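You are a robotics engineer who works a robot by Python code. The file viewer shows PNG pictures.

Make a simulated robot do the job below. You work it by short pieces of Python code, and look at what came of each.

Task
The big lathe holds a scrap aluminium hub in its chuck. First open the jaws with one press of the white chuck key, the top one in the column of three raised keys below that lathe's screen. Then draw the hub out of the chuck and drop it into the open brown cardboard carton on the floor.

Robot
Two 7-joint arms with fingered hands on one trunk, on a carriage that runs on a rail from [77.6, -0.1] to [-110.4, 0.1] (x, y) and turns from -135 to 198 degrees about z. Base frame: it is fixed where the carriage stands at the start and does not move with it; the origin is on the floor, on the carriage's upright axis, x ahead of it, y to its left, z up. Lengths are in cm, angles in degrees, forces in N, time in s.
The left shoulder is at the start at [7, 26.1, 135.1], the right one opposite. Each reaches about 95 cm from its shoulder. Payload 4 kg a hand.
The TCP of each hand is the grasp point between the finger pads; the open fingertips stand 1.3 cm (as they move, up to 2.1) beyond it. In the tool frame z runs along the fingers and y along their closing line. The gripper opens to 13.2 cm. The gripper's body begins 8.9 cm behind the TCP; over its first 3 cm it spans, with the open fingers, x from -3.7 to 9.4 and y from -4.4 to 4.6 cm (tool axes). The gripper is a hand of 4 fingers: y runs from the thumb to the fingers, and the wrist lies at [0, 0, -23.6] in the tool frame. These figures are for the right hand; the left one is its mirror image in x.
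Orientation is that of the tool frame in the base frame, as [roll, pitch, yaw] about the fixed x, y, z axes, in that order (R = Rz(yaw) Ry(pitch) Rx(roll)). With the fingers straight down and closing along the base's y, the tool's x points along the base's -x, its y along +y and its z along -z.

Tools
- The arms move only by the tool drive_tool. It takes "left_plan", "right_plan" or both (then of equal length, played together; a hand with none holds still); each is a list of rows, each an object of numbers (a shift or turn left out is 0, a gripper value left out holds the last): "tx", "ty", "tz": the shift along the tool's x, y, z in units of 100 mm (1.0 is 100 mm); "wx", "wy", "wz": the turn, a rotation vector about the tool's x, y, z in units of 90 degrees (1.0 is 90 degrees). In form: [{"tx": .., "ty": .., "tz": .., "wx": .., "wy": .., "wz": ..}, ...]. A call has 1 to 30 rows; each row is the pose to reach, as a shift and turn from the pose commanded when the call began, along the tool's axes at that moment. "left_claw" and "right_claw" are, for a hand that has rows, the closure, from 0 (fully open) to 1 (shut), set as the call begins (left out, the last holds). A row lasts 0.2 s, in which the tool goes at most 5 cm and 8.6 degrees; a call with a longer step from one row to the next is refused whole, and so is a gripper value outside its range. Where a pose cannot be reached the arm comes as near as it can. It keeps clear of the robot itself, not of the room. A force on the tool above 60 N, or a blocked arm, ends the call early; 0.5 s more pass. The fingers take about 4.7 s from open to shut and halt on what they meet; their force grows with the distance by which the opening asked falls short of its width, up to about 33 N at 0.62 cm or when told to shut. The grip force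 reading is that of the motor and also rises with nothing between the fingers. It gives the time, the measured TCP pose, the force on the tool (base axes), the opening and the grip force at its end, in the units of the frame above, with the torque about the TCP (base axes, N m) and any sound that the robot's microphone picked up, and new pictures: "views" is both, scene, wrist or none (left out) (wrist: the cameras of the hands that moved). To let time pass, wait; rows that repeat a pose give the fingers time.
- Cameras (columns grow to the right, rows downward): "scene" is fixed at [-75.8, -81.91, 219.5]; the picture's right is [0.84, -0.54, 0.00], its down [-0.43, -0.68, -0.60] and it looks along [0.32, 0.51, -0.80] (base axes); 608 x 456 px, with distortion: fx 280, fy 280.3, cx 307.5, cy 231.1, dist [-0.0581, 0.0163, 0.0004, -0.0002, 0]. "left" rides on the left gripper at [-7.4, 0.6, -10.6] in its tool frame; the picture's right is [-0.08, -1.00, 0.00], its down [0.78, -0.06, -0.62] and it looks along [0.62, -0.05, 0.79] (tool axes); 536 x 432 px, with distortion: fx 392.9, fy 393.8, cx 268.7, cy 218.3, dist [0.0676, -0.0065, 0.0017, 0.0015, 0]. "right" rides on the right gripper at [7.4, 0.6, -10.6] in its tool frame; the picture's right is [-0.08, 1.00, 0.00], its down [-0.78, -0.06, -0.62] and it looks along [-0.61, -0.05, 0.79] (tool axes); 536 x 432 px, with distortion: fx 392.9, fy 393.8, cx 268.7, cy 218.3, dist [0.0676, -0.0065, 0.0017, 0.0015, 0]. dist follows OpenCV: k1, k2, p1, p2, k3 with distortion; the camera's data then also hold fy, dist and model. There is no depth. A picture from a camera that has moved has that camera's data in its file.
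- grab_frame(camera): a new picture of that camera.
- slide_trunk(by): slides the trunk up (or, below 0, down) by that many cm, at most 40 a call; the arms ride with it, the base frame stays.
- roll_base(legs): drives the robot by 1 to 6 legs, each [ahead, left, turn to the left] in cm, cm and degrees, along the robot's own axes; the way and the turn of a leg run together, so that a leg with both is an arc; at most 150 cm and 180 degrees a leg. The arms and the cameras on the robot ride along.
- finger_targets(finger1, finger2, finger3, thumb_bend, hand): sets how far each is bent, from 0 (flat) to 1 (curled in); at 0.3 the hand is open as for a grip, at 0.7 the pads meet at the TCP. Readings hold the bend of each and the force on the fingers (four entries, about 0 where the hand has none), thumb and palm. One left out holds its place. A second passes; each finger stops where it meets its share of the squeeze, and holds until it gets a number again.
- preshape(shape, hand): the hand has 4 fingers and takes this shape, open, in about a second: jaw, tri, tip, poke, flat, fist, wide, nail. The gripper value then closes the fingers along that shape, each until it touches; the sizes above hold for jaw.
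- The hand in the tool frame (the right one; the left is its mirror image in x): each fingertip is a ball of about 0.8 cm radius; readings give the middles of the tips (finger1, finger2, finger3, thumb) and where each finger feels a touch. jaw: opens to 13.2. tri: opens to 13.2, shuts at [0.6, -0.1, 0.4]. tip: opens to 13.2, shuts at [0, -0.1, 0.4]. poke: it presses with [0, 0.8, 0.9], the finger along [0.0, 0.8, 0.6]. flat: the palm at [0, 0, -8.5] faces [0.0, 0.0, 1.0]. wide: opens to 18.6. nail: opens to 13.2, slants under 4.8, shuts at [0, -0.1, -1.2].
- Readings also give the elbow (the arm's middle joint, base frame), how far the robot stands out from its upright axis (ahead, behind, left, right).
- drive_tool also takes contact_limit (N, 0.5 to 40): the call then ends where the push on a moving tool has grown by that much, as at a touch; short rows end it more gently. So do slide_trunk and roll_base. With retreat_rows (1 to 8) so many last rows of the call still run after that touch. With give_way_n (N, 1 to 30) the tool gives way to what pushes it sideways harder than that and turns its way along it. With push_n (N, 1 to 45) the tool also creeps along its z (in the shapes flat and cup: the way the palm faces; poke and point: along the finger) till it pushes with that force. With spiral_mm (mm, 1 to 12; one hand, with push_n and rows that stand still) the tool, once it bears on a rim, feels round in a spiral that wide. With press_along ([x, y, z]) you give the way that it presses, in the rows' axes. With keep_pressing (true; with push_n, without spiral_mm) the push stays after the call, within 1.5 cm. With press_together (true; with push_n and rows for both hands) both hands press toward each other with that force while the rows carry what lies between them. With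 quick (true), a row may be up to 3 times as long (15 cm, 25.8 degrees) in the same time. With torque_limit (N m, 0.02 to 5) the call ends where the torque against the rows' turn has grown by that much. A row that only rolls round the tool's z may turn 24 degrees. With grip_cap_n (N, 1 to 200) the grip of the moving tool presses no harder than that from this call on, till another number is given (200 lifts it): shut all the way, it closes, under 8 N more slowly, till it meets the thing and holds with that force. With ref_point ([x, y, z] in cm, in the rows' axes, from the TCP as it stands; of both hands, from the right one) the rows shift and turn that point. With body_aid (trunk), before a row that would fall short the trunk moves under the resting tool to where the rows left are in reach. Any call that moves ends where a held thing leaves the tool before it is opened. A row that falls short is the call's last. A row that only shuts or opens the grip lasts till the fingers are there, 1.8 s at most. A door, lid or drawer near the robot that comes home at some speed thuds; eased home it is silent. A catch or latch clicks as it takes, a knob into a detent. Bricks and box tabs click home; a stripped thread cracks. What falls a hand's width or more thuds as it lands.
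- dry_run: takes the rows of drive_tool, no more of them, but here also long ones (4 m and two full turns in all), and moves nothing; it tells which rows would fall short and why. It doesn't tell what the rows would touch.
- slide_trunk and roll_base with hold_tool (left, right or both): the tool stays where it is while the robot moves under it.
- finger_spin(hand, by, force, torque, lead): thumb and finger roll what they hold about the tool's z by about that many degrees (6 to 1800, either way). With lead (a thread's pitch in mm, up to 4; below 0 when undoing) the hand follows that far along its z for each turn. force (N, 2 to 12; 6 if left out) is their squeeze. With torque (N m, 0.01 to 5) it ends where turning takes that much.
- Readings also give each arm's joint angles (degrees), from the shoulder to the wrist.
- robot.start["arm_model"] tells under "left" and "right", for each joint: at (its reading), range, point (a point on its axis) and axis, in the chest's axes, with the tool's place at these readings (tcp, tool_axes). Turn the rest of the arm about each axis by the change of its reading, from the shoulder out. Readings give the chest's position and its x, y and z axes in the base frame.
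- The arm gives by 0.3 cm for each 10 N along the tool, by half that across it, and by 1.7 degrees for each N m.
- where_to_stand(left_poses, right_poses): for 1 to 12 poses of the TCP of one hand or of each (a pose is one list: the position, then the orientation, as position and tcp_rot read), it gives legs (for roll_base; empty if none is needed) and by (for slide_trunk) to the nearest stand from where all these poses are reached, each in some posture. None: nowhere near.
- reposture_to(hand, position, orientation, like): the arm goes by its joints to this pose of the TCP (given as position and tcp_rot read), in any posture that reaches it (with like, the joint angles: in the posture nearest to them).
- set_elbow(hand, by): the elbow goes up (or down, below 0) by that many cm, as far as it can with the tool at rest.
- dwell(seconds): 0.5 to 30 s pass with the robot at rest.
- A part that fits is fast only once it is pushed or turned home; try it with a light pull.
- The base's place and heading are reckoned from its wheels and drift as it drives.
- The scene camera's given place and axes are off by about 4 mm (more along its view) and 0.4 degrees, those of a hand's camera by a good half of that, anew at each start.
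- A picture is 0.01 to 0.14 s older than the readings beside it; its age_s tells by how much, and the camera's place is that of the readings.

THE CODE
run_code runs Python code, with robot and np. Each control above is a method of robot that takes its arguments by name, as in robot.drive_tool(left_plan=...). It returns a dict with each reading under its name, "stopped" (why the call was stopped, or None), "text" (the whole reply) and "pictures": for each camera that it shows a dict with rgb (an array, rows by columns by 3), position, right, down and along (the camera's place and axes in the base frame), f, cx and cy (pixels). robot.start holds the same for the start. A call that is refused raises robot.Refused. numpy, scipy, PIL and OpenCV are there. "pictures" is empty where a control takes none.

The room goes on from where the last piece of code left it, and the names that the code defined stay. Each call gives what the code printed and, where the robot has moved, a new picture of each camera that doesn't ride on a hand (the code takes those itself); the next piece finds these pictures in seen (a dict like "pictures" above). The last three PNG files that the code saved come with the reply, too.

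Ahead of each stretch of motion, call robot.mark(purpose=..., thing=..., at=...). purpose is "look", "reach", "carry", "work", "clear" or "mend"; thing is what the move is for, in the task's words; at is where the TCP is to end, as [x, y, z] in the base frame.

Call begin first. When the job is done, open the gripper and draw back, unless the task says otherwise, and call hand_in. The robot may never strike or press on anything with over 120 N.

Request:
begin()

```text
The code runs in /workdir/runs/start0.
clock: 0.0
left_position: [44.82, 16.46, 84.95]
left_tcp_rot: [180.0, 0.0, 179.9]
left_force: [-0.6, 0.8, 0.3]
left_ft_torque: [-0.01, 0.0, -0.01]
left_finger_gap: 13.17
left_grasp_force: 0.0
left_shape: jaw
left_bend: [0.3, 0.3, 0.3, 0.3]
left_finger forces: [0.1, 0.1, 0.0, 0.1, 0.0, 0.1]
left_fingertips: [[-2.39, 7.45, 0.57], [-0.05, 7.4, 0.43], [2.27, 7.4, 0.49], [-0.13, -7.63, 0.38]]
left_joint angles: [5.2, -3.8, -22.6, 107.2, -1.6, -113.5, 112.2]
left_elbow: [13.36, 22.71, 98.25]
right_position: [48.43, 0.89, 152.75]
right_tcp_rot: [-180.0, 0.1, -180.0]
right_force: [1.0, 0.0, -0.2]
right_ft_torque: [0.03, 0.02, 0.02]
right_finger_gap: 13.18
right_grasp_force: 0.0
right_shape: jaw
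right_bend: [0.3, 0.3, 0.3, 0.3]
right_finger forces: [0.0, 0.0, 0.1, 0.1, 0.0, 0.0]
right_fingertips: [[2.39, 7.37, 0.45], [-0.07, 7.39, 0.47], [-2.32, 7.38, 0.48], [-0.03, -7.53, 0.48]]
right_joint angles: [133.3, 4.6, -79.6, 70.3, 129.4, -113.9, -11.5]
right_elbow: [33.94, -26.03, 161.26]
trunk travel left (down, up): [-82.8, 11.2]
robot x, y, heading: [-0.25, -0.02, -0.1]
stands out: [98.6, 131.4, 32.2, 33.4]
chest position: [0.0, 0.06, 135.15]
chest axes: [[1.0, 0.0, 0.0], [0.0, 1.0, 0.0], [0.0, 0.0, 1.0]]
at 0 s; pictures: scene
```

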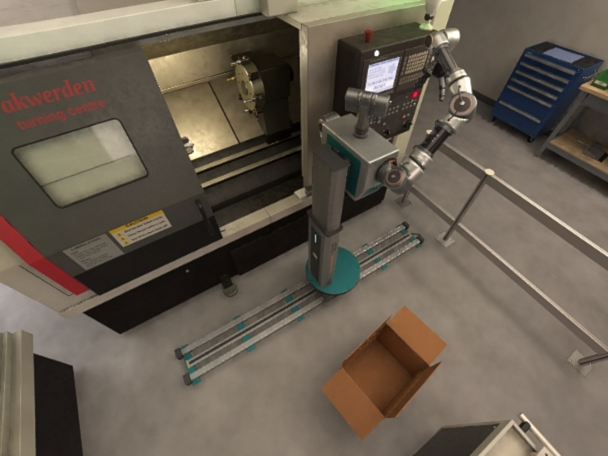

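```python
import cv2, json
from PIL import Image
print({k:v for k,v in robot.start.items() if k not in('pictures','text')})
def save(name,rgb,scale=1,box=None):
    im=Image.fromarray(rgb)
    if box: im=im.crop(box)
    if scale!=1: im=im.resize((int(im.width*scale),int(im.height*scale)),Image.LANCZOS)
    im.save(name)
r=robot.grab_frame(camera='scene'); print(r.keys())
S0=r['pictures']['scene']; print({k:v for k,v in S0.items() if k!='rgb'})
L0=robot.grab_frame(camera='left')['pictures']['left']
R0=robot.grab_frame(camera='right')['pictures']['right']
print({k:v for k,v in R0.items() if k!='rgb'})
save('s.png',S0['rgb'],2.5)
save('l.png',L0['rgb'],1.5); save('r.png',R0['rgb'],1.5)
```

```text
{'stopped': None, 'clock': 0.0, 'left_position': [44.82, 16.46, 84.95], 'left_tcp_rot': [180.0, 0.0, 179.9], 'left_force': [-0.6, 0.8, 0.3], 'left_ft_torque': [-0.01, 0.0, -0.01], 'left_finger_gap': 13.17, 'left_grasp_force': 0.0, 'left_shape': 'jaw', 'left_bend': [0.3, 0.3, 0.3, 0.3], 'left_finger forces': [0.1, 0.1, 0.0, 0.1, 0.0, 0.1], 'left_fingertips': [[-2.39, 7.45, 0.57], [-0.05, 7.4, 0.43], [2.27, 7.4, 0.49], [-0.13, -7.63, 0.38]], 'left_joint angles': [5.2, -3.8, -22.6, 107.2, -1.6, -113.5, 112.2], 'left_elbow': [13.36, 22.71, 98.25], 'right_position': [48.43, 0.89, 152.75], 'right_tcp_rot': [-180.0, 0.1, -180.0], 'right_force': [1.0, 0.0, -0.2], 'right_ft_torque': [0.03, 0.02, 0.02], 'right_finger_gap': 13.18, 'right_grasp_force': 0.0, 'right_shape': 'jaw', 'right_bend': [0.3, 0.3, 0.3, 0.3], 'right_finger forces': [0.0, 0.0, 0.1, 0.1, 0.0, 0.0], 'right_fingertips': [[2.39, 7.37, 0.45], [-0.07, 7.39, 0.47], [-2.32, 7.38, 0.48], [-0.03, -7.53, 0.48]], 'right_joint angles': [133.3, 4.6, -79.6, 70.3, 129.4, -113.9, -11.5], 'right_elbow': [33.94, -26.03, 161.26], 'trunk travel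 left (down, up)': [-82.8, 11.2], 'robot x, y, heading': [-0.25, -0.02, -0.1], 'stands out': [98.6, 131.4, 32.2, 33.4], 'chest position': [0.0, 0.06, 135.15], 'chest axes': [[1.0, 0.0, 0.0], [0.0, 1.0, 0.0], [0.0, 0.0, 1.0]], 'arm_model': {'left': {'at': [5.22, -3.75, -22.62, 107.21, -1.57, -113.48, 112.25], 'range': [[-66.0, 170.0], [-23.0, 147.0], [-147.0, 147.0], [2.0, 144.0], [-164.0, 164.0], [-115.0, 115.0], [-172.0, 172.0]], 'point': [[7.0, 18.79, 0.0], [7.0, 26.1, 0.0], [8.01, 25.37, -11.11], [13.26, 22.46, -36.68], [23.35, 18.23, -35.35], [44.88, 16.42, -26.4], [44.88, 16.43, -31.9]], 'axis': [[0.0, -1.0, 0.0], [0.9959, 0.0, 0.091], [-0.0908, 0.0655, 0.9937], [-0.3886, -0.9211, 0.0252], [-0.8491, 0.3473, -0.3981], [-0.3786, -0.9256, 0.0], [0.0004, -0.0002, 1.0]], 'slides': [False, False, False, False, False, False, False], 'tcp': [44.87, 16.43, -50.04], 'tool_axes': [[-1.0, 0.0, 0.0004], [0.0, 1.0, 0.0002], [-0.0004, 0.0002, -1.0]]}, 'right': {'at': [133.3, 4.6, -79.58, 70.25, 129.43, -113.93, -11.48], 'range': [[-66.0, 170.0], [-23.0, 147.0], [-147.0, 147.0], [2.0, 144.0], [-164.0, 164.0], [-115.0, 115.0], [-172.0, 172.0]], 'point': [[7.0, -18.8, 0.0], [7.0, -26.11, 0.0], [15.11, -27.0, 7.64], [33.82, -26.02, 26.05], [37.96, -17.83, 32.16], [48.4, 1.0, 41.28], [48.4, 1.0, 35.78]], 'axis': [[0.0, -1.0, 0.0], [0.6858, 0.0, -0.7278], [0.7255, -0.0802, 0.6836], [-0.685, -0.1804, 0.7058], [0.1823, 0.8956, 0.4058], [0.9799, -0.1996, 0.0001], [0.0002, 0.0002, -1.0]], 'slides': [False, False, False, False, False, False, False], 'tcp': [48.4, 1.01, 17.64], 'tool_axes': [[-1.0, 0.0005, -0.0002], [0.0005, 1.0, 0.0002], [0.0002, 0.0002, -1.0]]}}}
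dict_keys(['stopped', 'text', 'taken', 'pictures'])
{'position': array([-75.8 , -81.91, 219.5 ]), 'right': array([ 0.8444, -0.5356,  0.    ]), 'down': array([-0.4282, -0.675 , -0.6009]), 'along': array([ 0.3219,  0.5074, -0.7993]), 'f': 280.0, 'cx': 307.5, 'cy': 231.1, 'fy': 280.3, 'dist': array([-0.0581,  0.0163,  0.0004, -0.0002,  0.    ]), 'model': 'radial', 'age_s': 0.141}
{'position': array([ 41.09,   1.59, 163.31]), 'right': array([ 7.77e-02,  9.97e-01, -6.00e-04]), 'down': array([ 0.7849, -0.0609,  0.6166]), 'along': array([ 0.6146, -0.0483, -0.7873]), 'f': 392.9, 'cx': 268.7, 'cy': 218.3, 'fy': 393.8, 'dist': array([ 0.0676, -0.0065,  0.0017,  0.0015,  0.    ]), 'model': 'radial', 'age_s': 0.114}
at 0 s; pictures: s.png, l.png, r.png
```

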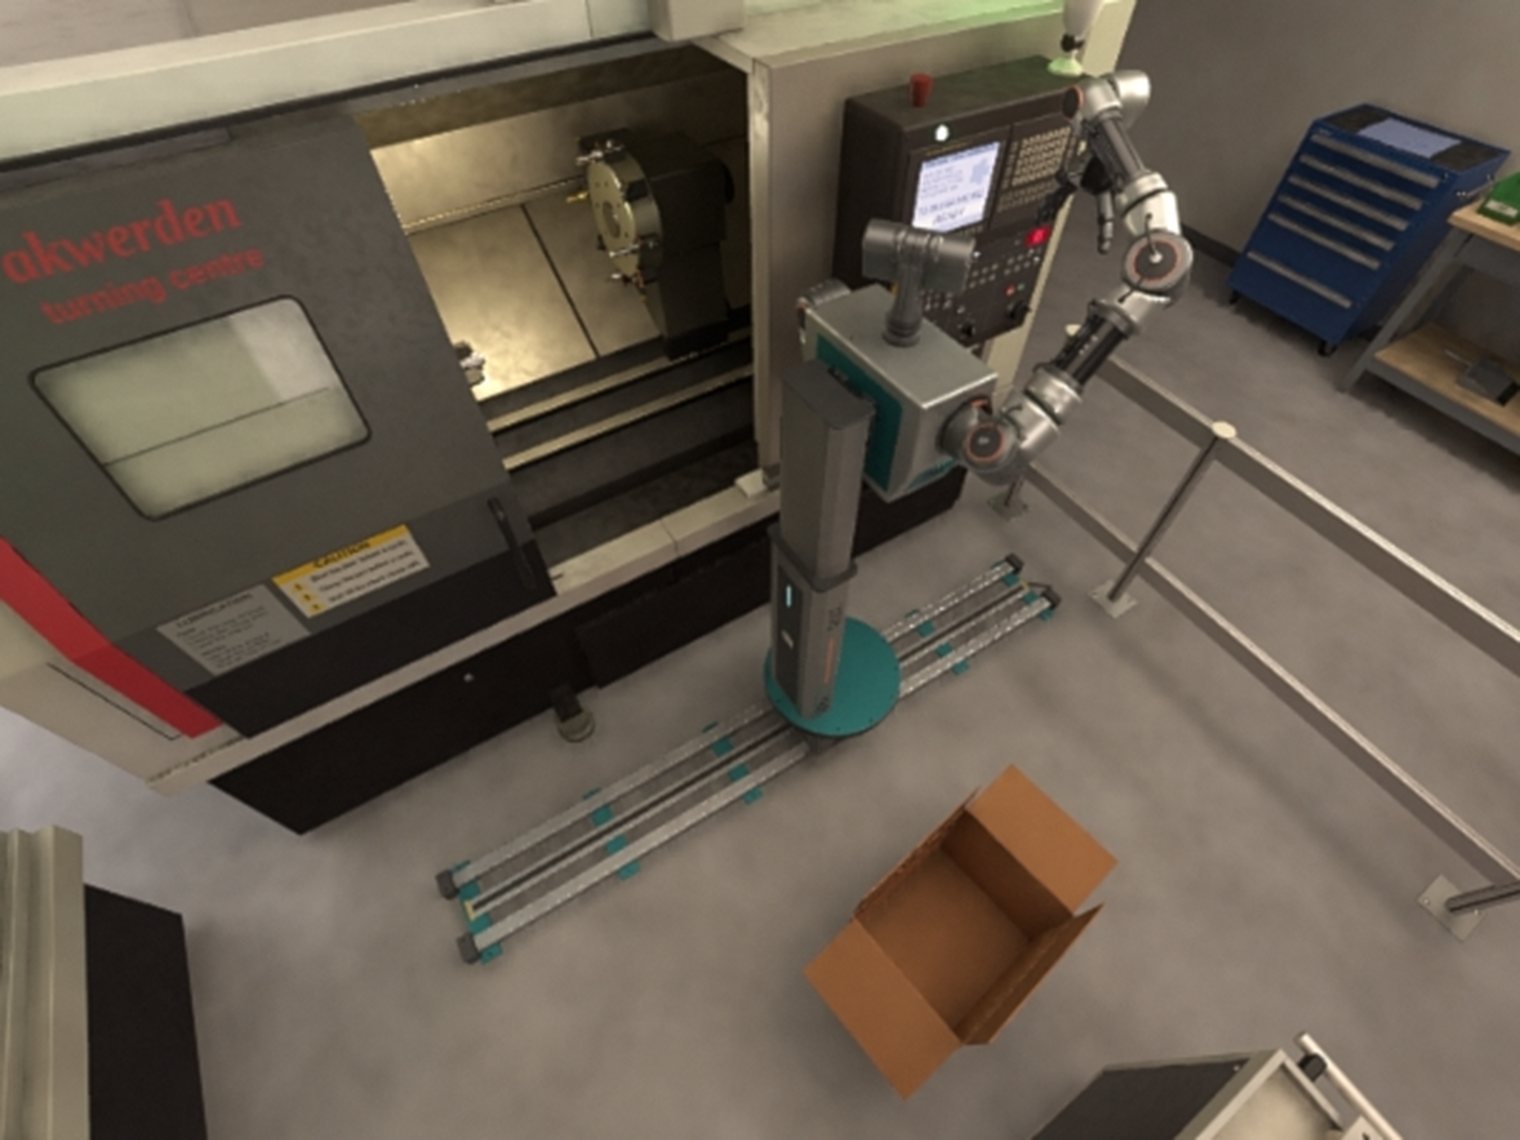

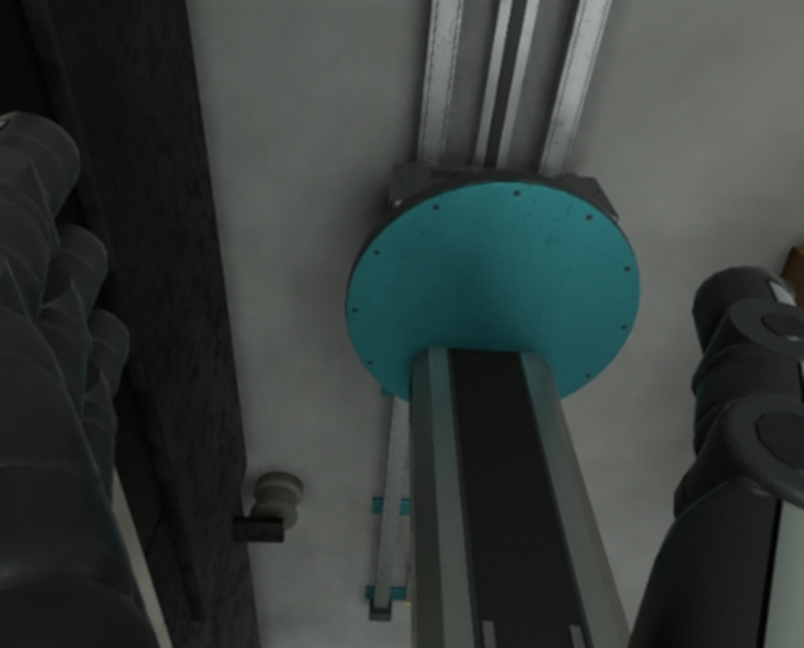

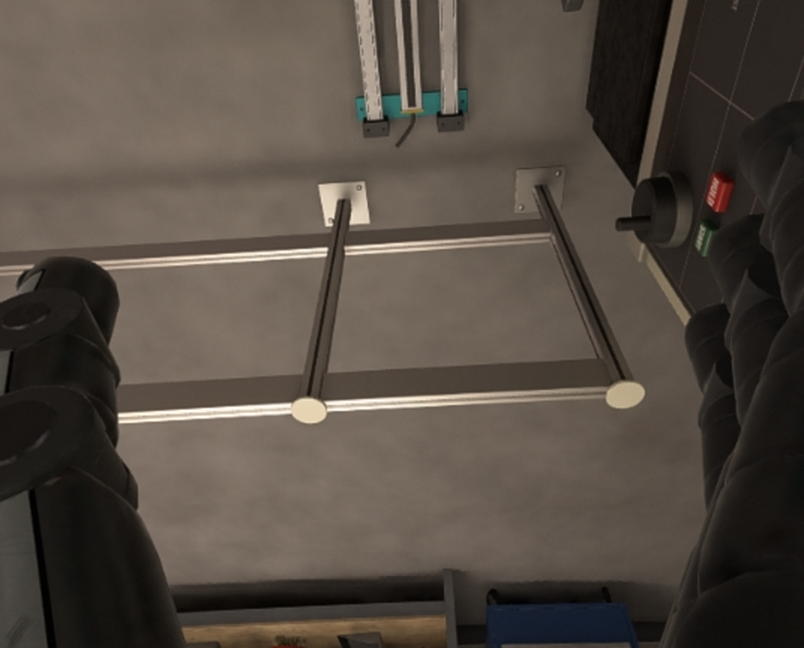

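```python
def K(P): return np.array([[P['f'],0,P['cx']],[0,P.get('fy',P['f']),P['cy']],[0,0,1.]])
def ray(P,u,v):
    p=cv2.undistortPoints(np.array([[[u,v]]],float),K(P),np.array(P['dist']))[0,0]
    d=p[0]*np.array(P['right'])+p[1]*np.array(P['down'])+np.array(P['along'])
    return np.array(P['position'],float),d/np.linalg.norm(d)
def hit(P,u,v,ax,val):
    o,d=ray(P,u,v); return o+d*(val-o[ax])/d[ax]
def proj(P,X):
    X=np.atleast_2d(np.array(X,float))-P['position']
    C=np.stack([X@P['right'],X@P['down'],X@P['along']],1)
    return cv2.projectPoints(C,np.zeros(3),np.zeros(3),K(P),np.array(P['dist']))[0][:,0]
def tri(obs):
    A=np.zeros((3,3));b=np.zeros(3)
    for P,u,v in obs:
        o,d=ray(P,u,v);M=np.eye(3)-np.outer(d,d);A+=M;b+=M@o
    X=np.linalg.solve(A,b)
    return X,[np.round(proj(P,X)[0]-[u,v],1) for P,u,v in obs]
np.set_printoptions(precision=2,suppress=True)
fr=[robot.grab_frame(camera='scene')['pictures']['scene']['rgb'].astype(float) for _ in range(8)]
Sm=np.mean(fr,0); 
def gam(a,g=0.7): return (255*(np.clip(a,0,255)/255.)**g).astype(np.uint8)
save('a.png',gam(Sm),7,(310,10,470,170))
save('b.png',gam(Sm),6,(130,10,330,250))
for n,(u,v) in dict(railend=(186,368),railend2=(412,234),latheL=(120,333),latheR=(383,203),post1=(445,240),post0=(403,202),post2=(581,362)).items(): print(n,hit(S0,u,v,2,0))
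print(tri([(S0,490,172),(R0,309/1.5,410/1.5)]))
print(tri([(S0,404.5,116),(R0,718/1.5,192/1.5)]))
```

```text
railend [-129.01   -0.44    0.  ]
railend2 [97.28 -0.47  0.  ]
latheL [-165.93   51.87    0.  ]
latheR [100.66  45.94   0.  ]
post1 [119.57 -23.17   0.  ]
post0 [120.    35.52   0.  ]
post2 [ 120.6  -156.76    0.  ]
(array([120.72, -22.55,  85.03]), [array([-0.2,  0.1]), array([-0.2,  0.5])])
(array([ 60.62,  21.07, 125.72]), [array([-0.4, -0.2]), array([-2.8,  1.2])])
at 0 s; pictures: a.png, b.png
```

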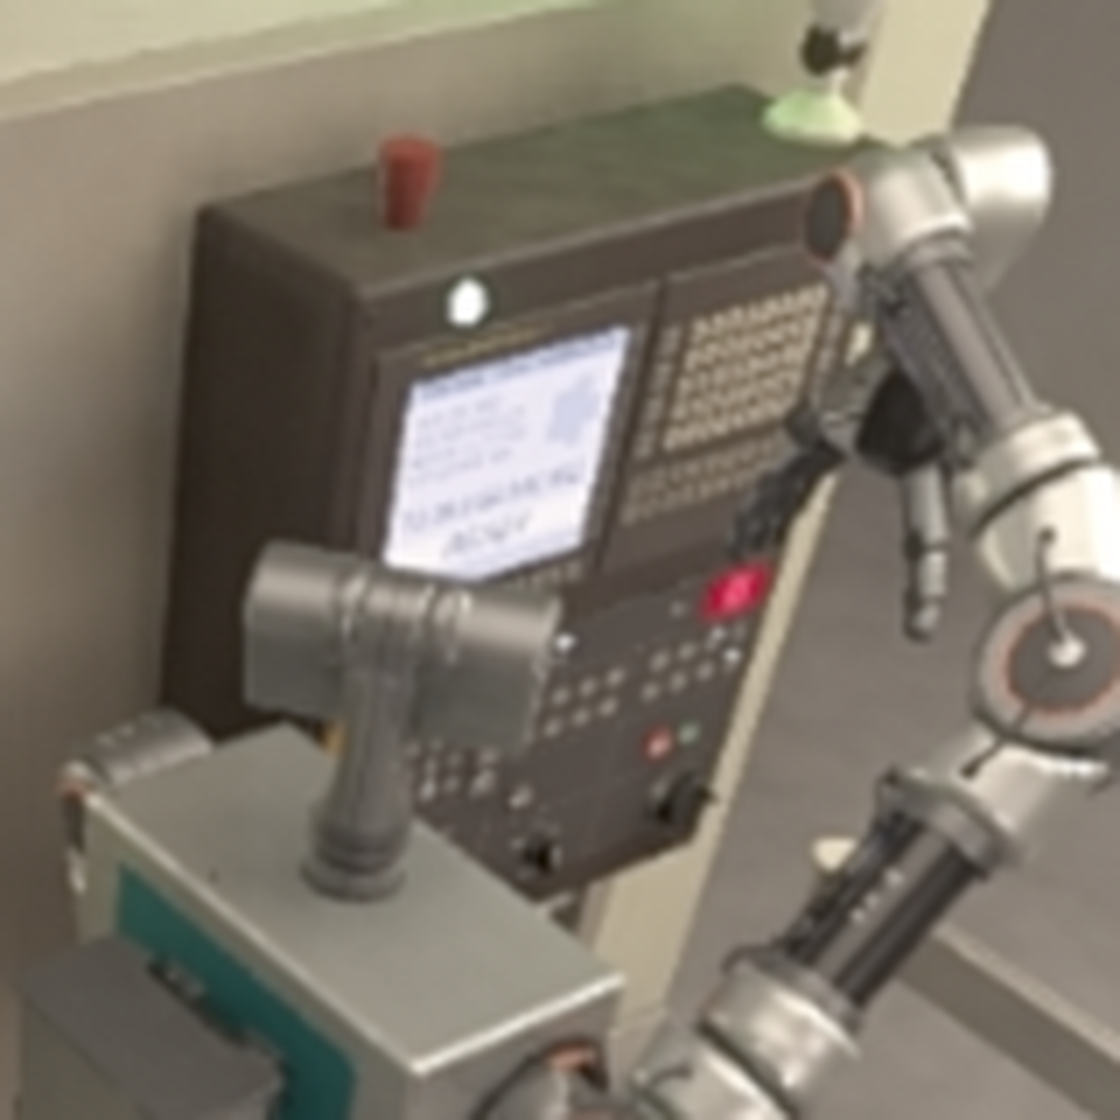

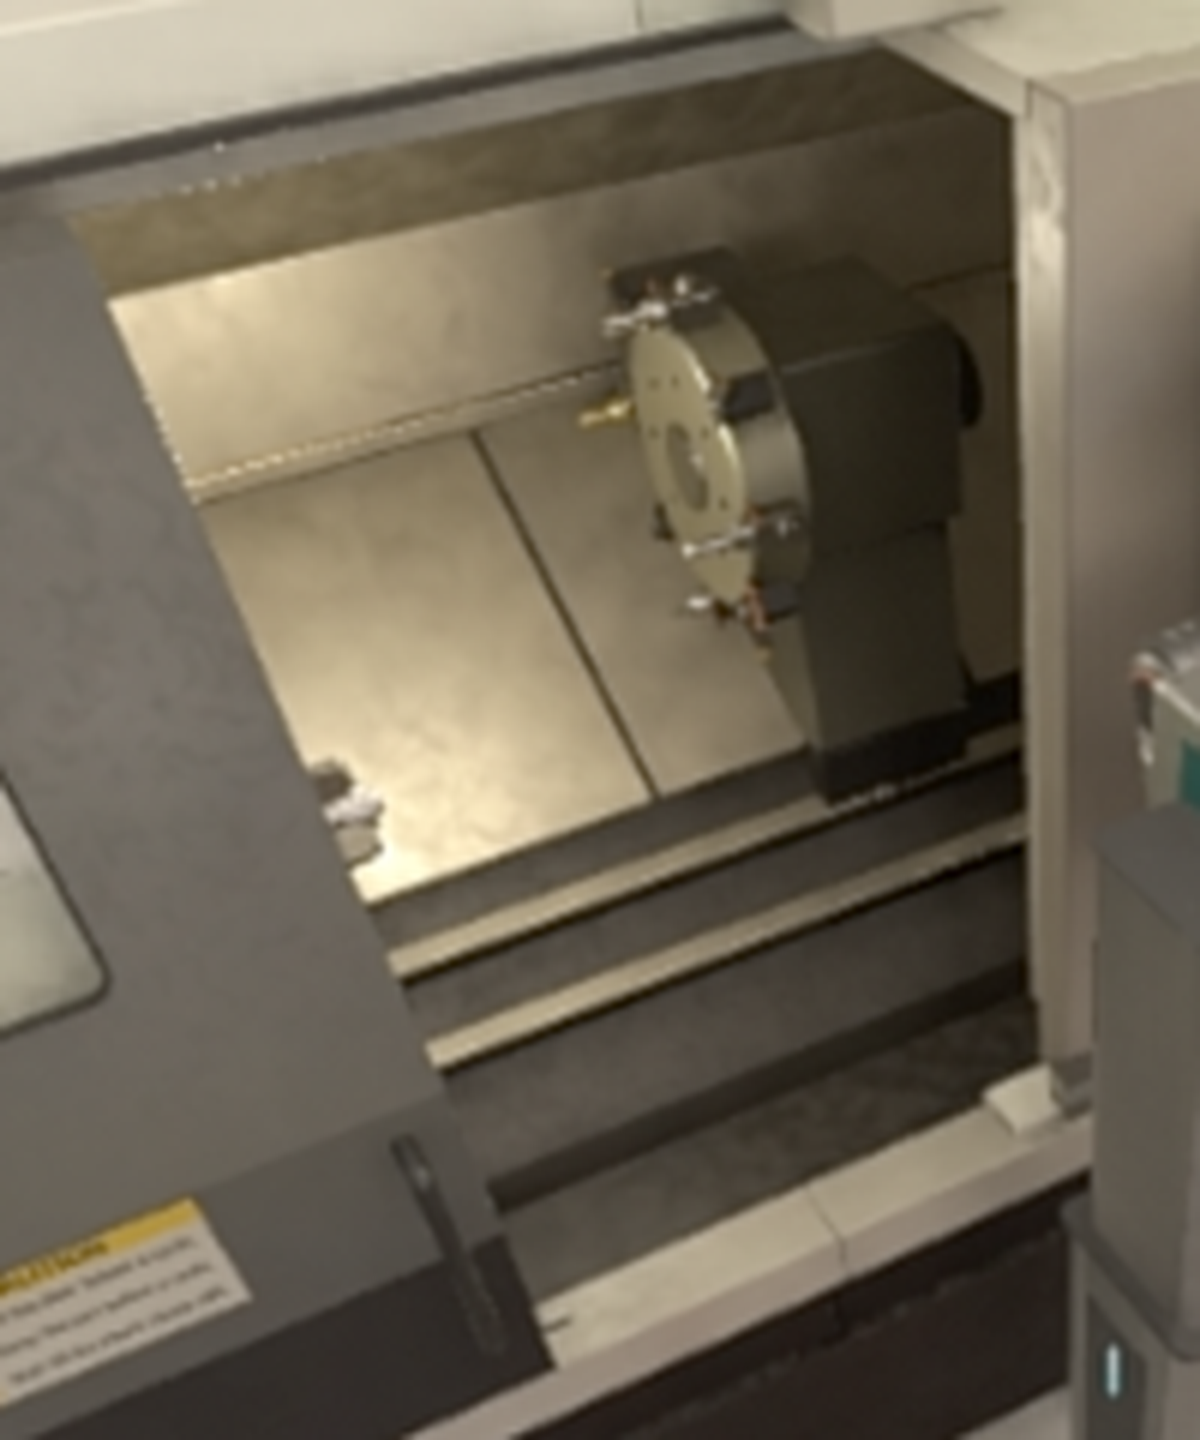

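```python
def avg(cam,n=6):
    Ps=[robot.grab_frame(camera=cam)['pictures'][cam] for _ in range(n)]
    P=dict(Ps[-1]); P['rgb']=np.mean([p['rgb'].astype(float) for p in Ps],0).round().astype(np.uint8); return P
R0=avg('right');L0=avg('left');S0=avg('scene')
save('a.png',gam(R0['rgb'],0.55),5,(360,0,536,240))
save('b.png',gam(L0['rgb'],0.5),2)
for y in (20,22,24,26,28,30):
    print(y,'TLfront',hit(S0,310+360/7,10+295/7,1,y),'scrTL',hit(S0,310+412/7,10+380/7,1,y),'scrBL',hit(S0,310+385/7,10+560/7,1,y),'BR',hit(S0,310+700/7,10+840/7,1,y))
for y in (36,38,40,42,44,46):
    print(y,'panelTLback',hit(S0,310+200/7,10+210/7,1,y),'BLback',hit(S0,310+160/7,10+705/7,1,y),'jamb top',hit(S0,130+1070/6,10+103/6,1,y),'jamb bot',hit(S0,130+1065/6,10+1050/6,1,y),'door bot',hit(S0,130+555/6,10+1365/6,1,y),'door knee',hit(S0,130+450/6,10+1090/6,1,y))
for z in (95,100,105,110,115): print('hub',hit(S0,130+360/6,10+808/6,2,z))
```

```text
20 TLfront [ 17.11  20.   170.44] scrTL [ 22.74  20.   164.16] scrBL [ 22.87  20.   151.91] BR [ 69.6   20.   113.26]
22 TLfront [ 18.93  22.   169.48] scrTL [ 24.68  22.   163.07] scrBL [ 24.8   22.   150.58] BR [ 72.45  22.   111.17]
24 TLfront [ 20.75  24.   168.51] scrTL [ 26.61  24.   161.99] scrBL [ 26.74  24.   149.25] BR [ 75.3   24.   109.09]
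26 TLfront [ 22.58  26.   167.55] scrTL [ 28.54  26.   160.9 ] scrBL [ 28.68  26.   147.93] BR [ 78.16  26.   107.  ]
28 TLfront [ 24.4   28.   166.59] scrTL [ 30.48  28.   159.81] scrBL [ 30.61  28.   146.6 ] BR [ 81.01  28.   104.92]
30 TLfront [ 26.22  30.   165.62] scrTL [ 32.41  30.   158.73] scrBL [ 32.55  30.   145.27] BR [ 83.86  30.   102.83]
36 panelTLback [ 16.32  36.   170.9 ] BLback [ 16.02  36.   135.06] jamb top [ -0.56  36.   178.76] jamb bot [-1.   36.   86.02] door bot [-66.01  36.    73.22] door knee [-65.36  36.   114.4 ]
38 panelTLback [ 17.89  38.   170.08] BLback [ 17.58  38.   133.62] jamb top [  0.72  38.   178.07] jamb bot [ 0.27 38.   83.76] door bot [-65.84  38.    70.73] door knee [-65.18  38.   112.62]
40 panelTLback [ 19.45  40.   169.25] BLback [ 19.14  40.   132.19] jamb top [  1.99  40.   177.38] jamb bot [ 1.54 40.   81.49] door bot [-65.67  40.    68.25] door knee [-65.01  40.   110.83]
42 panelTLback [ 21.01  42.   168.43] BLback [ 20.7   42.   130.76] jamb top [  3.27  42.   176.69] jamb bot [ 2.81 42.   79.23] door bot [-65.51  42.    65.77] door knee [-64.83  42.   109.05]
44 panelTLback [ 22.58  44.   167.61] BLback [ 22.25  44.   129.33] jamb top [  4.54  44.   176.  ] jamb bot [ 4.08 44.   76.96] door bot [-65.34  44.    63.29] door knee [-64.65  44.   107.27]
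46 panelTLback [ 24.14  46.   166.78] BLback [ 23.81  46.   127.9 ] jamb top [  5.82  46.   175.31] jamb bot [ 5.35 46.   74.7 ] door bot [-65.17  46.    60.81] door knee [-64.48  46.   105.48]
hub [-56.18 111.01  95.  ]
hub [-56.97 103.27 100.  ]
hub [-57.76  95.52 105.  ]
hub [-58.55  87.77 110.  ]
hub [-59.33  80.02 115.  ]
at 0 s; pictures: a.png, b.png
```

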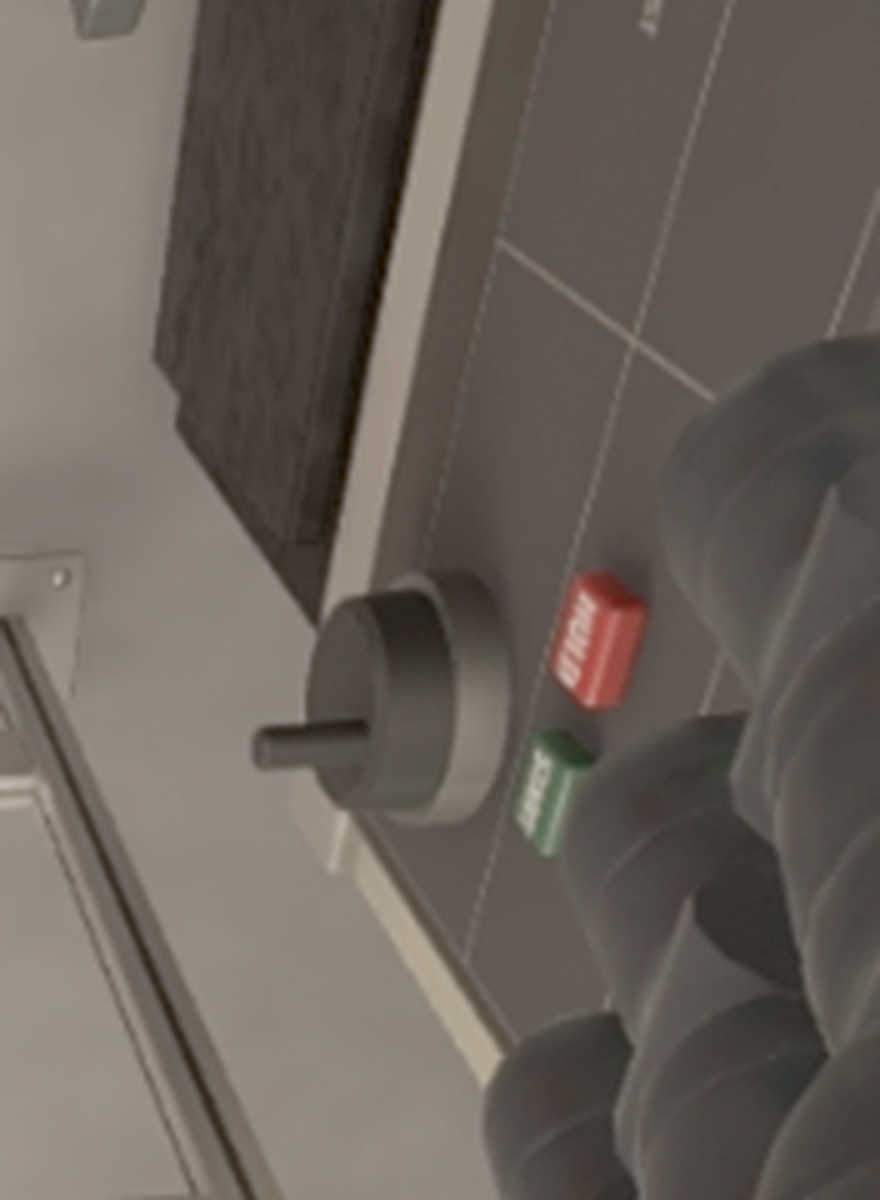

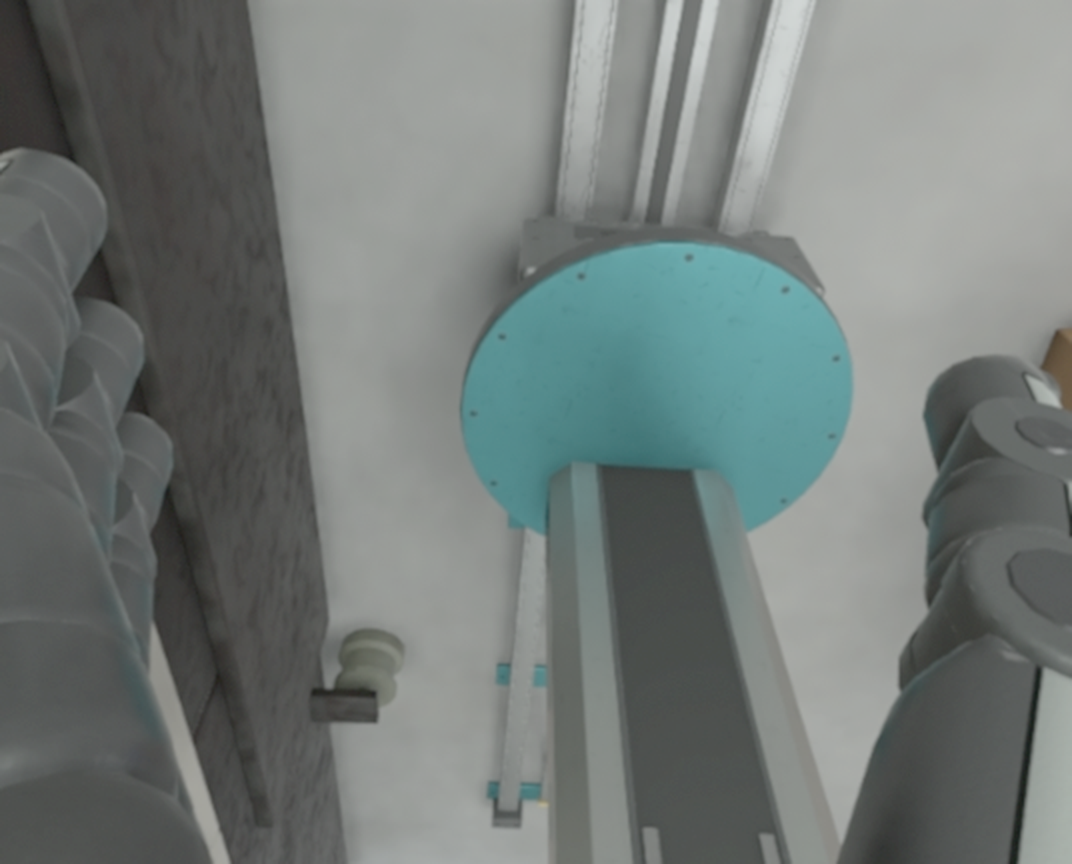

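```python
def zp(x,y,s,ox,oy): return (ox+x/s-0.5,oy+y/s-0.5)
A=lambda x,y:zp(x,y,7,310,10); B=lambda x,y:zp(x,y,6,130,10); Rr=lambda x,y:zp(x,y,5,360,0); Ll=lambda x,y:zp(x,y,2,0,0); F=lambda x,y:zp(x,y,2.5,0,0)
print('HOLD',tri([(S0,*A(658,745)),(R0,*Rr(585,640))]))
print('START',tri([(S0,*A(688,733)),(R0,*Rr(540,793))]))
def pl(P,a,b):
    o,d1=ray(P,*a);_,d2=ray(P,*b);n=np.cross(d1,d2);return o,n/np.linalg.norm(n)
o,n1=pl(R0,Rr(500,240),Rr(715,398)); d=np.cross(n1,[1,0,0]);print('panel up',d/np.linalg.norm(d))
def xline(obs):
    M=[];b=[]
    for P,uv in obs:
        o,d=ray(P,*uv);n=np.array([d[2],-d[1]]);n/=np.linalg.norm(n);M.append(n);b.append(n@o[1:])
    return np.linalg.lstsq(np.array(M),np.array(b),rcond=None)[0]
print('wall bottom',xline([(R0,Rr(440,0)),(S0,B(1085,1165))]),xline([(R0,Rr(320,620)),(S0,B(530,1430))]),xline([(L0,Ll(158,625)),(S0,B(530,1430))]),xline([(L0,Ll(225,860)),(S0,B(530,1430))]))
print('base',hit(L0,*Ll(248,0),2,0),hit(L0,*Ll(328,620),2,0),hit(R0,*Rr(200,0),2,0),hit(R0,*Rr(155,355),2,0))
for z in (0,25,30,35,40):
    print(z,[hit(S0,*F(*p),2,z)[:2] for p in [(965,808),(1075,915),(965,1043),(853,915)]])
print('carton floor corner',hit(S0,*F(944,848),2,0.5),hit(S0,*F(1033,942),2,0.5))
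for y in (40,50,60,70,80): print(y,'door top',hit(S0,*B(85,250),1,y),hit(S0,*B(70,215),1,y),'open top right',hit(S0,*B(880,48),1,y),'jamb inner',hit(S0,*B(1012,118),1,y))
for y in (90,100,110,120,130): print(y,'turret',hit(S0,*B(695,458),1,y),hit(S0,*B(680,610),1,y),hit(S0,*B(685,548),1,y))
save('a.png',gam(S0['rgb']),6,(300,285,470,456))
```

```text
HOLD (array([ 60.49,  21.28, 125.55]), [array([0.2, 0. ]), array([ 1.1, -0.5])])
START (array([ 63.82,  21.03, 125.85]), [array([0.1, 0. ]), array([ 0.7, -0.4])])
panel up [-0.  0.  1.]
wall bottom [40.91 59.41] [41.12 58.77] [37.67 63.27] [42.62 56.8 ]
base [33.66 46.36  0.  ] [-68.83  47.07   0.  ] [72.21 46.41  0.  ] [97.   46.36  0.  ]
0 [array([ 16.22, -52.46]), array([ 22.19, -94.38]), array([ -26.28, -100.96]), array([-32.47, -58.76])]
25 [array([  5.74, -55.82]), array([ 11.03, -92.96]), array([-31.92, -98.79]), array([-37.41, -61.39])]
30 [array([  3.64, -56.49]), array([  8.8 , -92.68]), array([-33.05, -98.35]), array([-38.4 , -61.92])]
35 [array([  1.55, -57.16]), array([  6.57, -92.4 ]), array([-34.18, -97.92]), array([-39.38, -62.45])]
40 [array([ -0.55, -57.83]), array([  4.34, -92.11]), array([-35.31, -97.48]), array([-40.37, -62.98])]
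carton floor corner [  2.25 -58.45   0.5 ] [  6.44 -92.8    0.5 ]
40 door top [-66.81  40.   181.61] [-66.84  40.   183.48] open top right [-13.6  40.  183.3] jamb inner [ -3.27  40.   177.44]
50 door top [-66.07  50.   178.51] [-66.11  50.   180.53] open top right [ -8.49  50.   180.33] jamb inner [  2.68  50.   173.99]
60 door top [-65.33  60.   175.4 ] [-65.38  60.   177.57] open top right [ -3.39  60.   177.36] jamb inner [  8.63  60.   170.54]
70 door top [-64.59  70.   172.29] [-64.64  70.   174.62] open top right [  1.71  70.   174.39] jamb inner [ 14.58  70.   167.09]
80 door top [-63.86  80.   169.18] [-63.91  80.   171.67] open top right [  6.81  80.   171.42] jamb inner [ 20.53  80.   163.64]
90 turret [-13.46  90.   135.31] [-18.22  90.   119.46] [-16.33  90.   126.17]
100 turret [ -9.83 100.   130.42] [-14.87 100.   113.64] [-12.87 100.   120.75]
110 turret [ -6.21 110.   125.52] [-11.52 110.   107.82] [ -9.42 110.   115.32]
120 turret [ -2.58 120.   120.62] [ -8.17 120.   102.  ] [ -5.96 120.   109.89]
130 turret [  1.05 130.   115.73] [ -4.82 130.    96.18] [ -2.5  130.   104.46]
at 0 s; pictures: a.png
```

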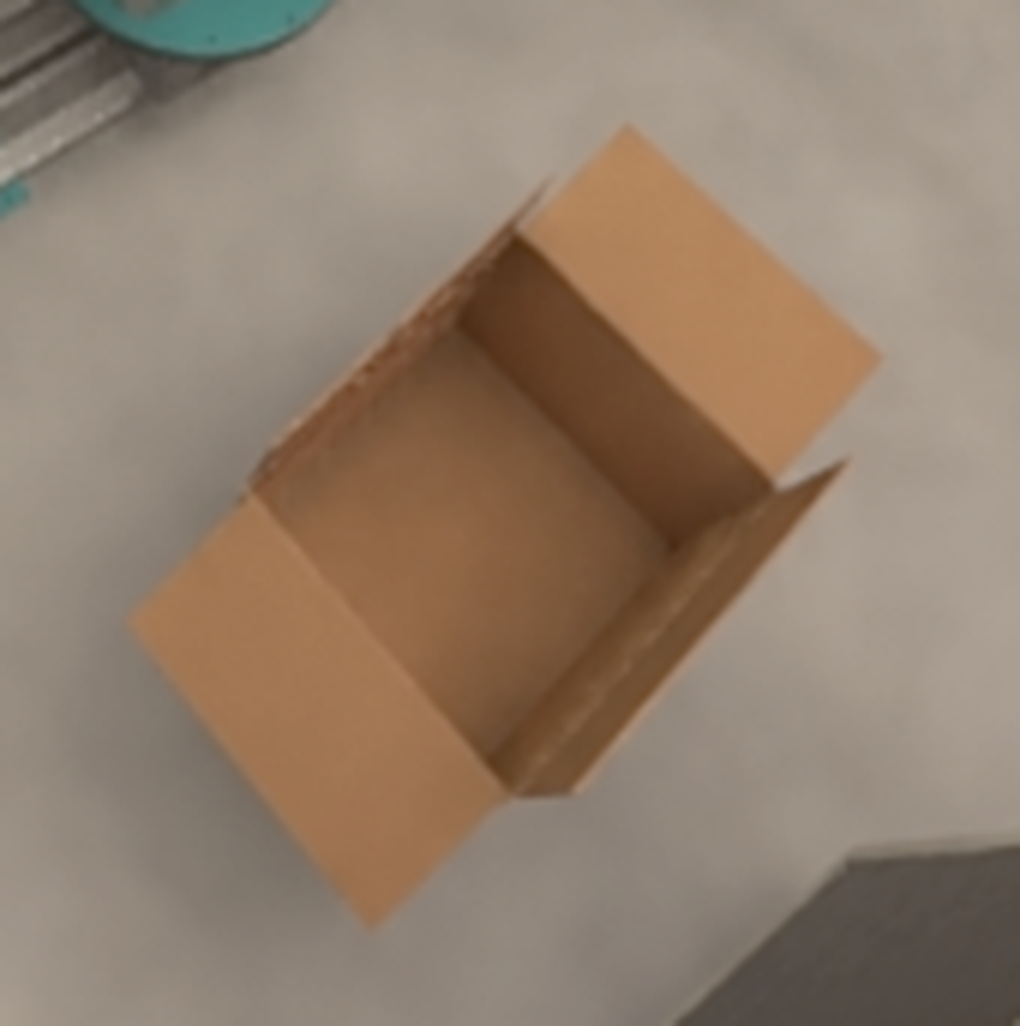

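```python
from scipy.spatial.transform import Rotation as Ro, Slerp
from scipy.optimize import least_squares
AM=robot.start['arm_model']
def fk(h,q,base=(0,0,135.15)):
    m=AM[h]; R=np.eye(3); t=np.zeros(3); pts=[]
    for i in range(7):
        p=np.array(m['point'][i]); a=np.array(m['axis'][i]); a=a/np.linalg.norm(a)
        pts.append(R@p+t)
        Ri=cv2.Rodrigues(a*np.radians(q[i]-m['at'][i]))[0]
        t=R@(p-Ri@p)+t; R=R@Ri
    tcp=R@np.array(m['tcp'])+t; Rt=R@np.array(m['tool_axes']).T
    c,s=np.cos(np.radians(base[1])),np.sin(np.radians(base[1])); Rb=np.array([[c,-s,0],[s,c,0],[0,0,1]]); tb=np.array([base[0],0,base[2]])
    return Rb@tcp+tb, Rb@Rt, np.array(pts)@Rb.T+tb
def ik(h,p,R,q0,base,w=0.003):
    rg=np.array(AM[h]['range']); q0=np.clip(np.array(q0,float),rg[:,0]+.01,rg[:,1]-.01)
    def f(q):
        P,Rt,_=fk(h,q,base); return np.r_[P-p,30*Ro.from_matrix(Rt@R.T).as_rotvec(),w*(q-q0)]
    s=least_squares(f,q0,bounds=(rg[:,0],rg[:,1]),max_nfev=80); return s.x,np.linalg.norm(s.fun[:6])
def frame(z,x=None,y=None):
    z=np.array(z,float);z/=np.linalg.norm(z)
    if x is not None:
        x=np.array(x,float);x-=z*(x@z);x/=np.linalg.norm(x);y=np.cross(z,x)
    else:
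        y=np.array(y,float);y-=z*(y@z);y/=np.linalg.norm(y);x=np.cross(y,z)
    return np.stack([x,y,z],1)
def rpy(R): return Ro.from_matrix(R).as_euler('xyz',degrees=True)
def Rm(e): return Ro.from_euler('xyz',e,degrees=True).as_matrix()
qL=np.array(robot.start['left_joint angles']);qR=np.array(robot.start['right_joint angles'])
print(fk('left',qL)[0],fk('right',qR)[0])
rng=np.random.default_rng(0)
def sols(h,p,R,base,qs,n=10):
    rg=np.array(AM[h]['range']);out=[]
    for i in range(n):
        q0=qs if i==0 else rng.uniform(rg[:,0],rg[:,1])
        q,e=ik(h,np.array(p,float),R,q0,base)
        if e<0.2: out.append((np.abs(q-qs).sum(),q))
    out.sort(key=lambda a:a[0]); return out
for hub in ([-57,88,110],[-57,95,105]):
  for nm,x in dict(camtop=(0,0,-1),camnear=(0,1,0),camfar=(0,-1,0),cambelow=(0,0,1)).items():
    o=sols('left',hub,frame((-1,0.15,0),x=x),(-38,0,125),qL)
    print(hub,nm,[(q.round(0),fk('left',q,(-38,0,125))[2][3].round(0)) for _,q in o[:2]])
```

```text
[44.85 16.41 85.1 ] [ 48.4    1.02 152.77]
[-57, 88, 110] camtop [(array([-26.,  42.,  77.,  64., -57., -99., 172.]), array([-42.,  53., 102.])), (array([ -52.,   46.,   63.,   69.,  -21., -114., -172.]), array([-49.,  55., 109.]))]
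[-57, 88, 110] camnear [(array([ -54.,   46.,   62.,   70.,  -18., -115.,  -80.]), array([-49.,  55., 110.])), (array([ -54.,   46.,   62.,   70.,  -18., -115.,  -80.]), array([-49.,  55., 110.]))]
[-57, 88, 110] camfar [(array([ -54.,   46.,   62.,   70.,  -18., -115.,  100.]), array([-49.,  55., 110.])), (array([  17.,   43.,  106.,   63., -113.,  -63.,   79.]), array([-24.,  54., 101.]))]
[-57, 88, 110] cambelow [(array([ -54.,   46.,   62.,   70.,  -18., -115.,   10.]), array([-49.,  55., 110.])), (array([ -54.,   46.,   62.,   70.,  -18., -115.,   10.]), array([-49.,  55., 110.]))]
[-57, 95, 105] camtop [(array([ 12.,  53., 101.,  56.,  74.,  69., -17.]), array([-27.,  58., 105.])), (array([  17.,   91., -114.,   28.,  -88.,   79.,   27.]), array([-32.,  63., 123.]))]
[-57, 95, 105] camnear [(array([ -66.,   66.,   31.,   48.,   27., -102.,  -56.]), array([-42.,  61., 117.])), (array([-47.,  96., -58.,  56.,  95., -75., -38.]), array([-29.,  63., 124.]))]
[-57, 95, 105] camfar [(array([ -47.,   60.,   40.,   41.,   -0., -101.,  113.]), array([-42.,  59., 112.])), (array([-15.,  95., -84.,  56.,  89., -78., 143.]), array([-31.,  63., 125.]))]
[-57, 95, 105] cambelow [(array([ -50.,   61.,   38.,   41.,    4., -102.,   24.]), array([-42.,  60., 112.])), (array([ -56.,   63.,   35.,   44.,   14., -102.,   28.]), array([-42.,  60., 114.]))]
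at 0 s; pictures: none, as the robot has not moved
```

```python
def show(r,keys=None):
    print('stopped',r['stopped'])
    for k,v in r.items():
        if k in('pictures','text','stopped','arm_model'):continue
        if keys is None or any(s in k for s in keys): print(k,v)
robot.mark(purpose='reach',thing='white chuck key',at=[16.4,0.9,152.8])
r=robot.roll_base(legs=[[-32,0,0]]); st=r
print(r['text'])
S1=avg('scene');R1=avg('right');L1=avg('left')
save('a.png',gam(S1['rgb']),8,(310,30,440,160))
save('b.png',gam(R1['rgb'],0.6),2)
save('c.png',gam(L1['rgb'],0.6),1.5)
```

```text
clock: 2.7
left_position: [13.3, 15.97, 84.99]
left_tcp_rot: [-180.0, 0.1, 179.2]
left_force: [-0.1, 0.0, 0.1]
left_ft_torque: [0.0, -0.05, 0.02]
left_finger_gap: 13.17
left_grasp_force: 0.0
left_shape: jaw
left_bend: [0.3, 0.3, 0.3, 0.3]
left_finger forces: [0.0, 0.0, 0.1, 0.0, 0.1, 0.0]
left_fingertips: [[-2.39, 7.45, 0.57], [-0.05, 7.4, 0.43], [2.27, 7.4, 0.49], [-0.13, -7.63, 0.38]]
left_joint angles: [5.2, -3.8, -22.6, 107.2, -1.6, -113.5, 112.3]
left_elbow: [-18.22, 22.28, 98.41]
right_position: [16.77, 0.48, 152.66]
right_tcp_rot: [-180.0, 0.0, 179.3]
right_force: [0.8, 0.5, 0.3]
right_ft_torque: [0.0, 0.02, 0.05]
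right_finger_gap: 13.18
right_grasp_force: 0.1
right_shape: jaw
right_bend: [0.3, 0.3, 0.3, 0.3]
right_finger forces: [0.0, 0.0, 0.0, 0.0, 0.0, 0.0]
right_fingertips: [[2.39, 7.37, 0.45], [-0.07, 7.39, 0.47], [-2.32, 7.38, 0.48], [-0.03, -7.53, 0.48]]
right_joint angles: [133.3, 4.6, -79.6, 70.3, 129.4, -113.9, -11.5]
right_elbow: [1.81, -26.51, 160.88]
trunk travel left (down, up): [-82.8, 11.2]
robot x, y, heading: [-31.72, 0.55, -0.6]
stands out: [130.5, 99.7, 32.2, 33.4]
chest position: [-31.68, 0.11, 135.01]
chest axes: [[0.9999, -0.012, -0.0001], [0.012, 0.9999, 0.0001], [0.0001, -0.0001, 1.0]]
at 3 s; pictures: scene, a.png, b.png, c.png
```

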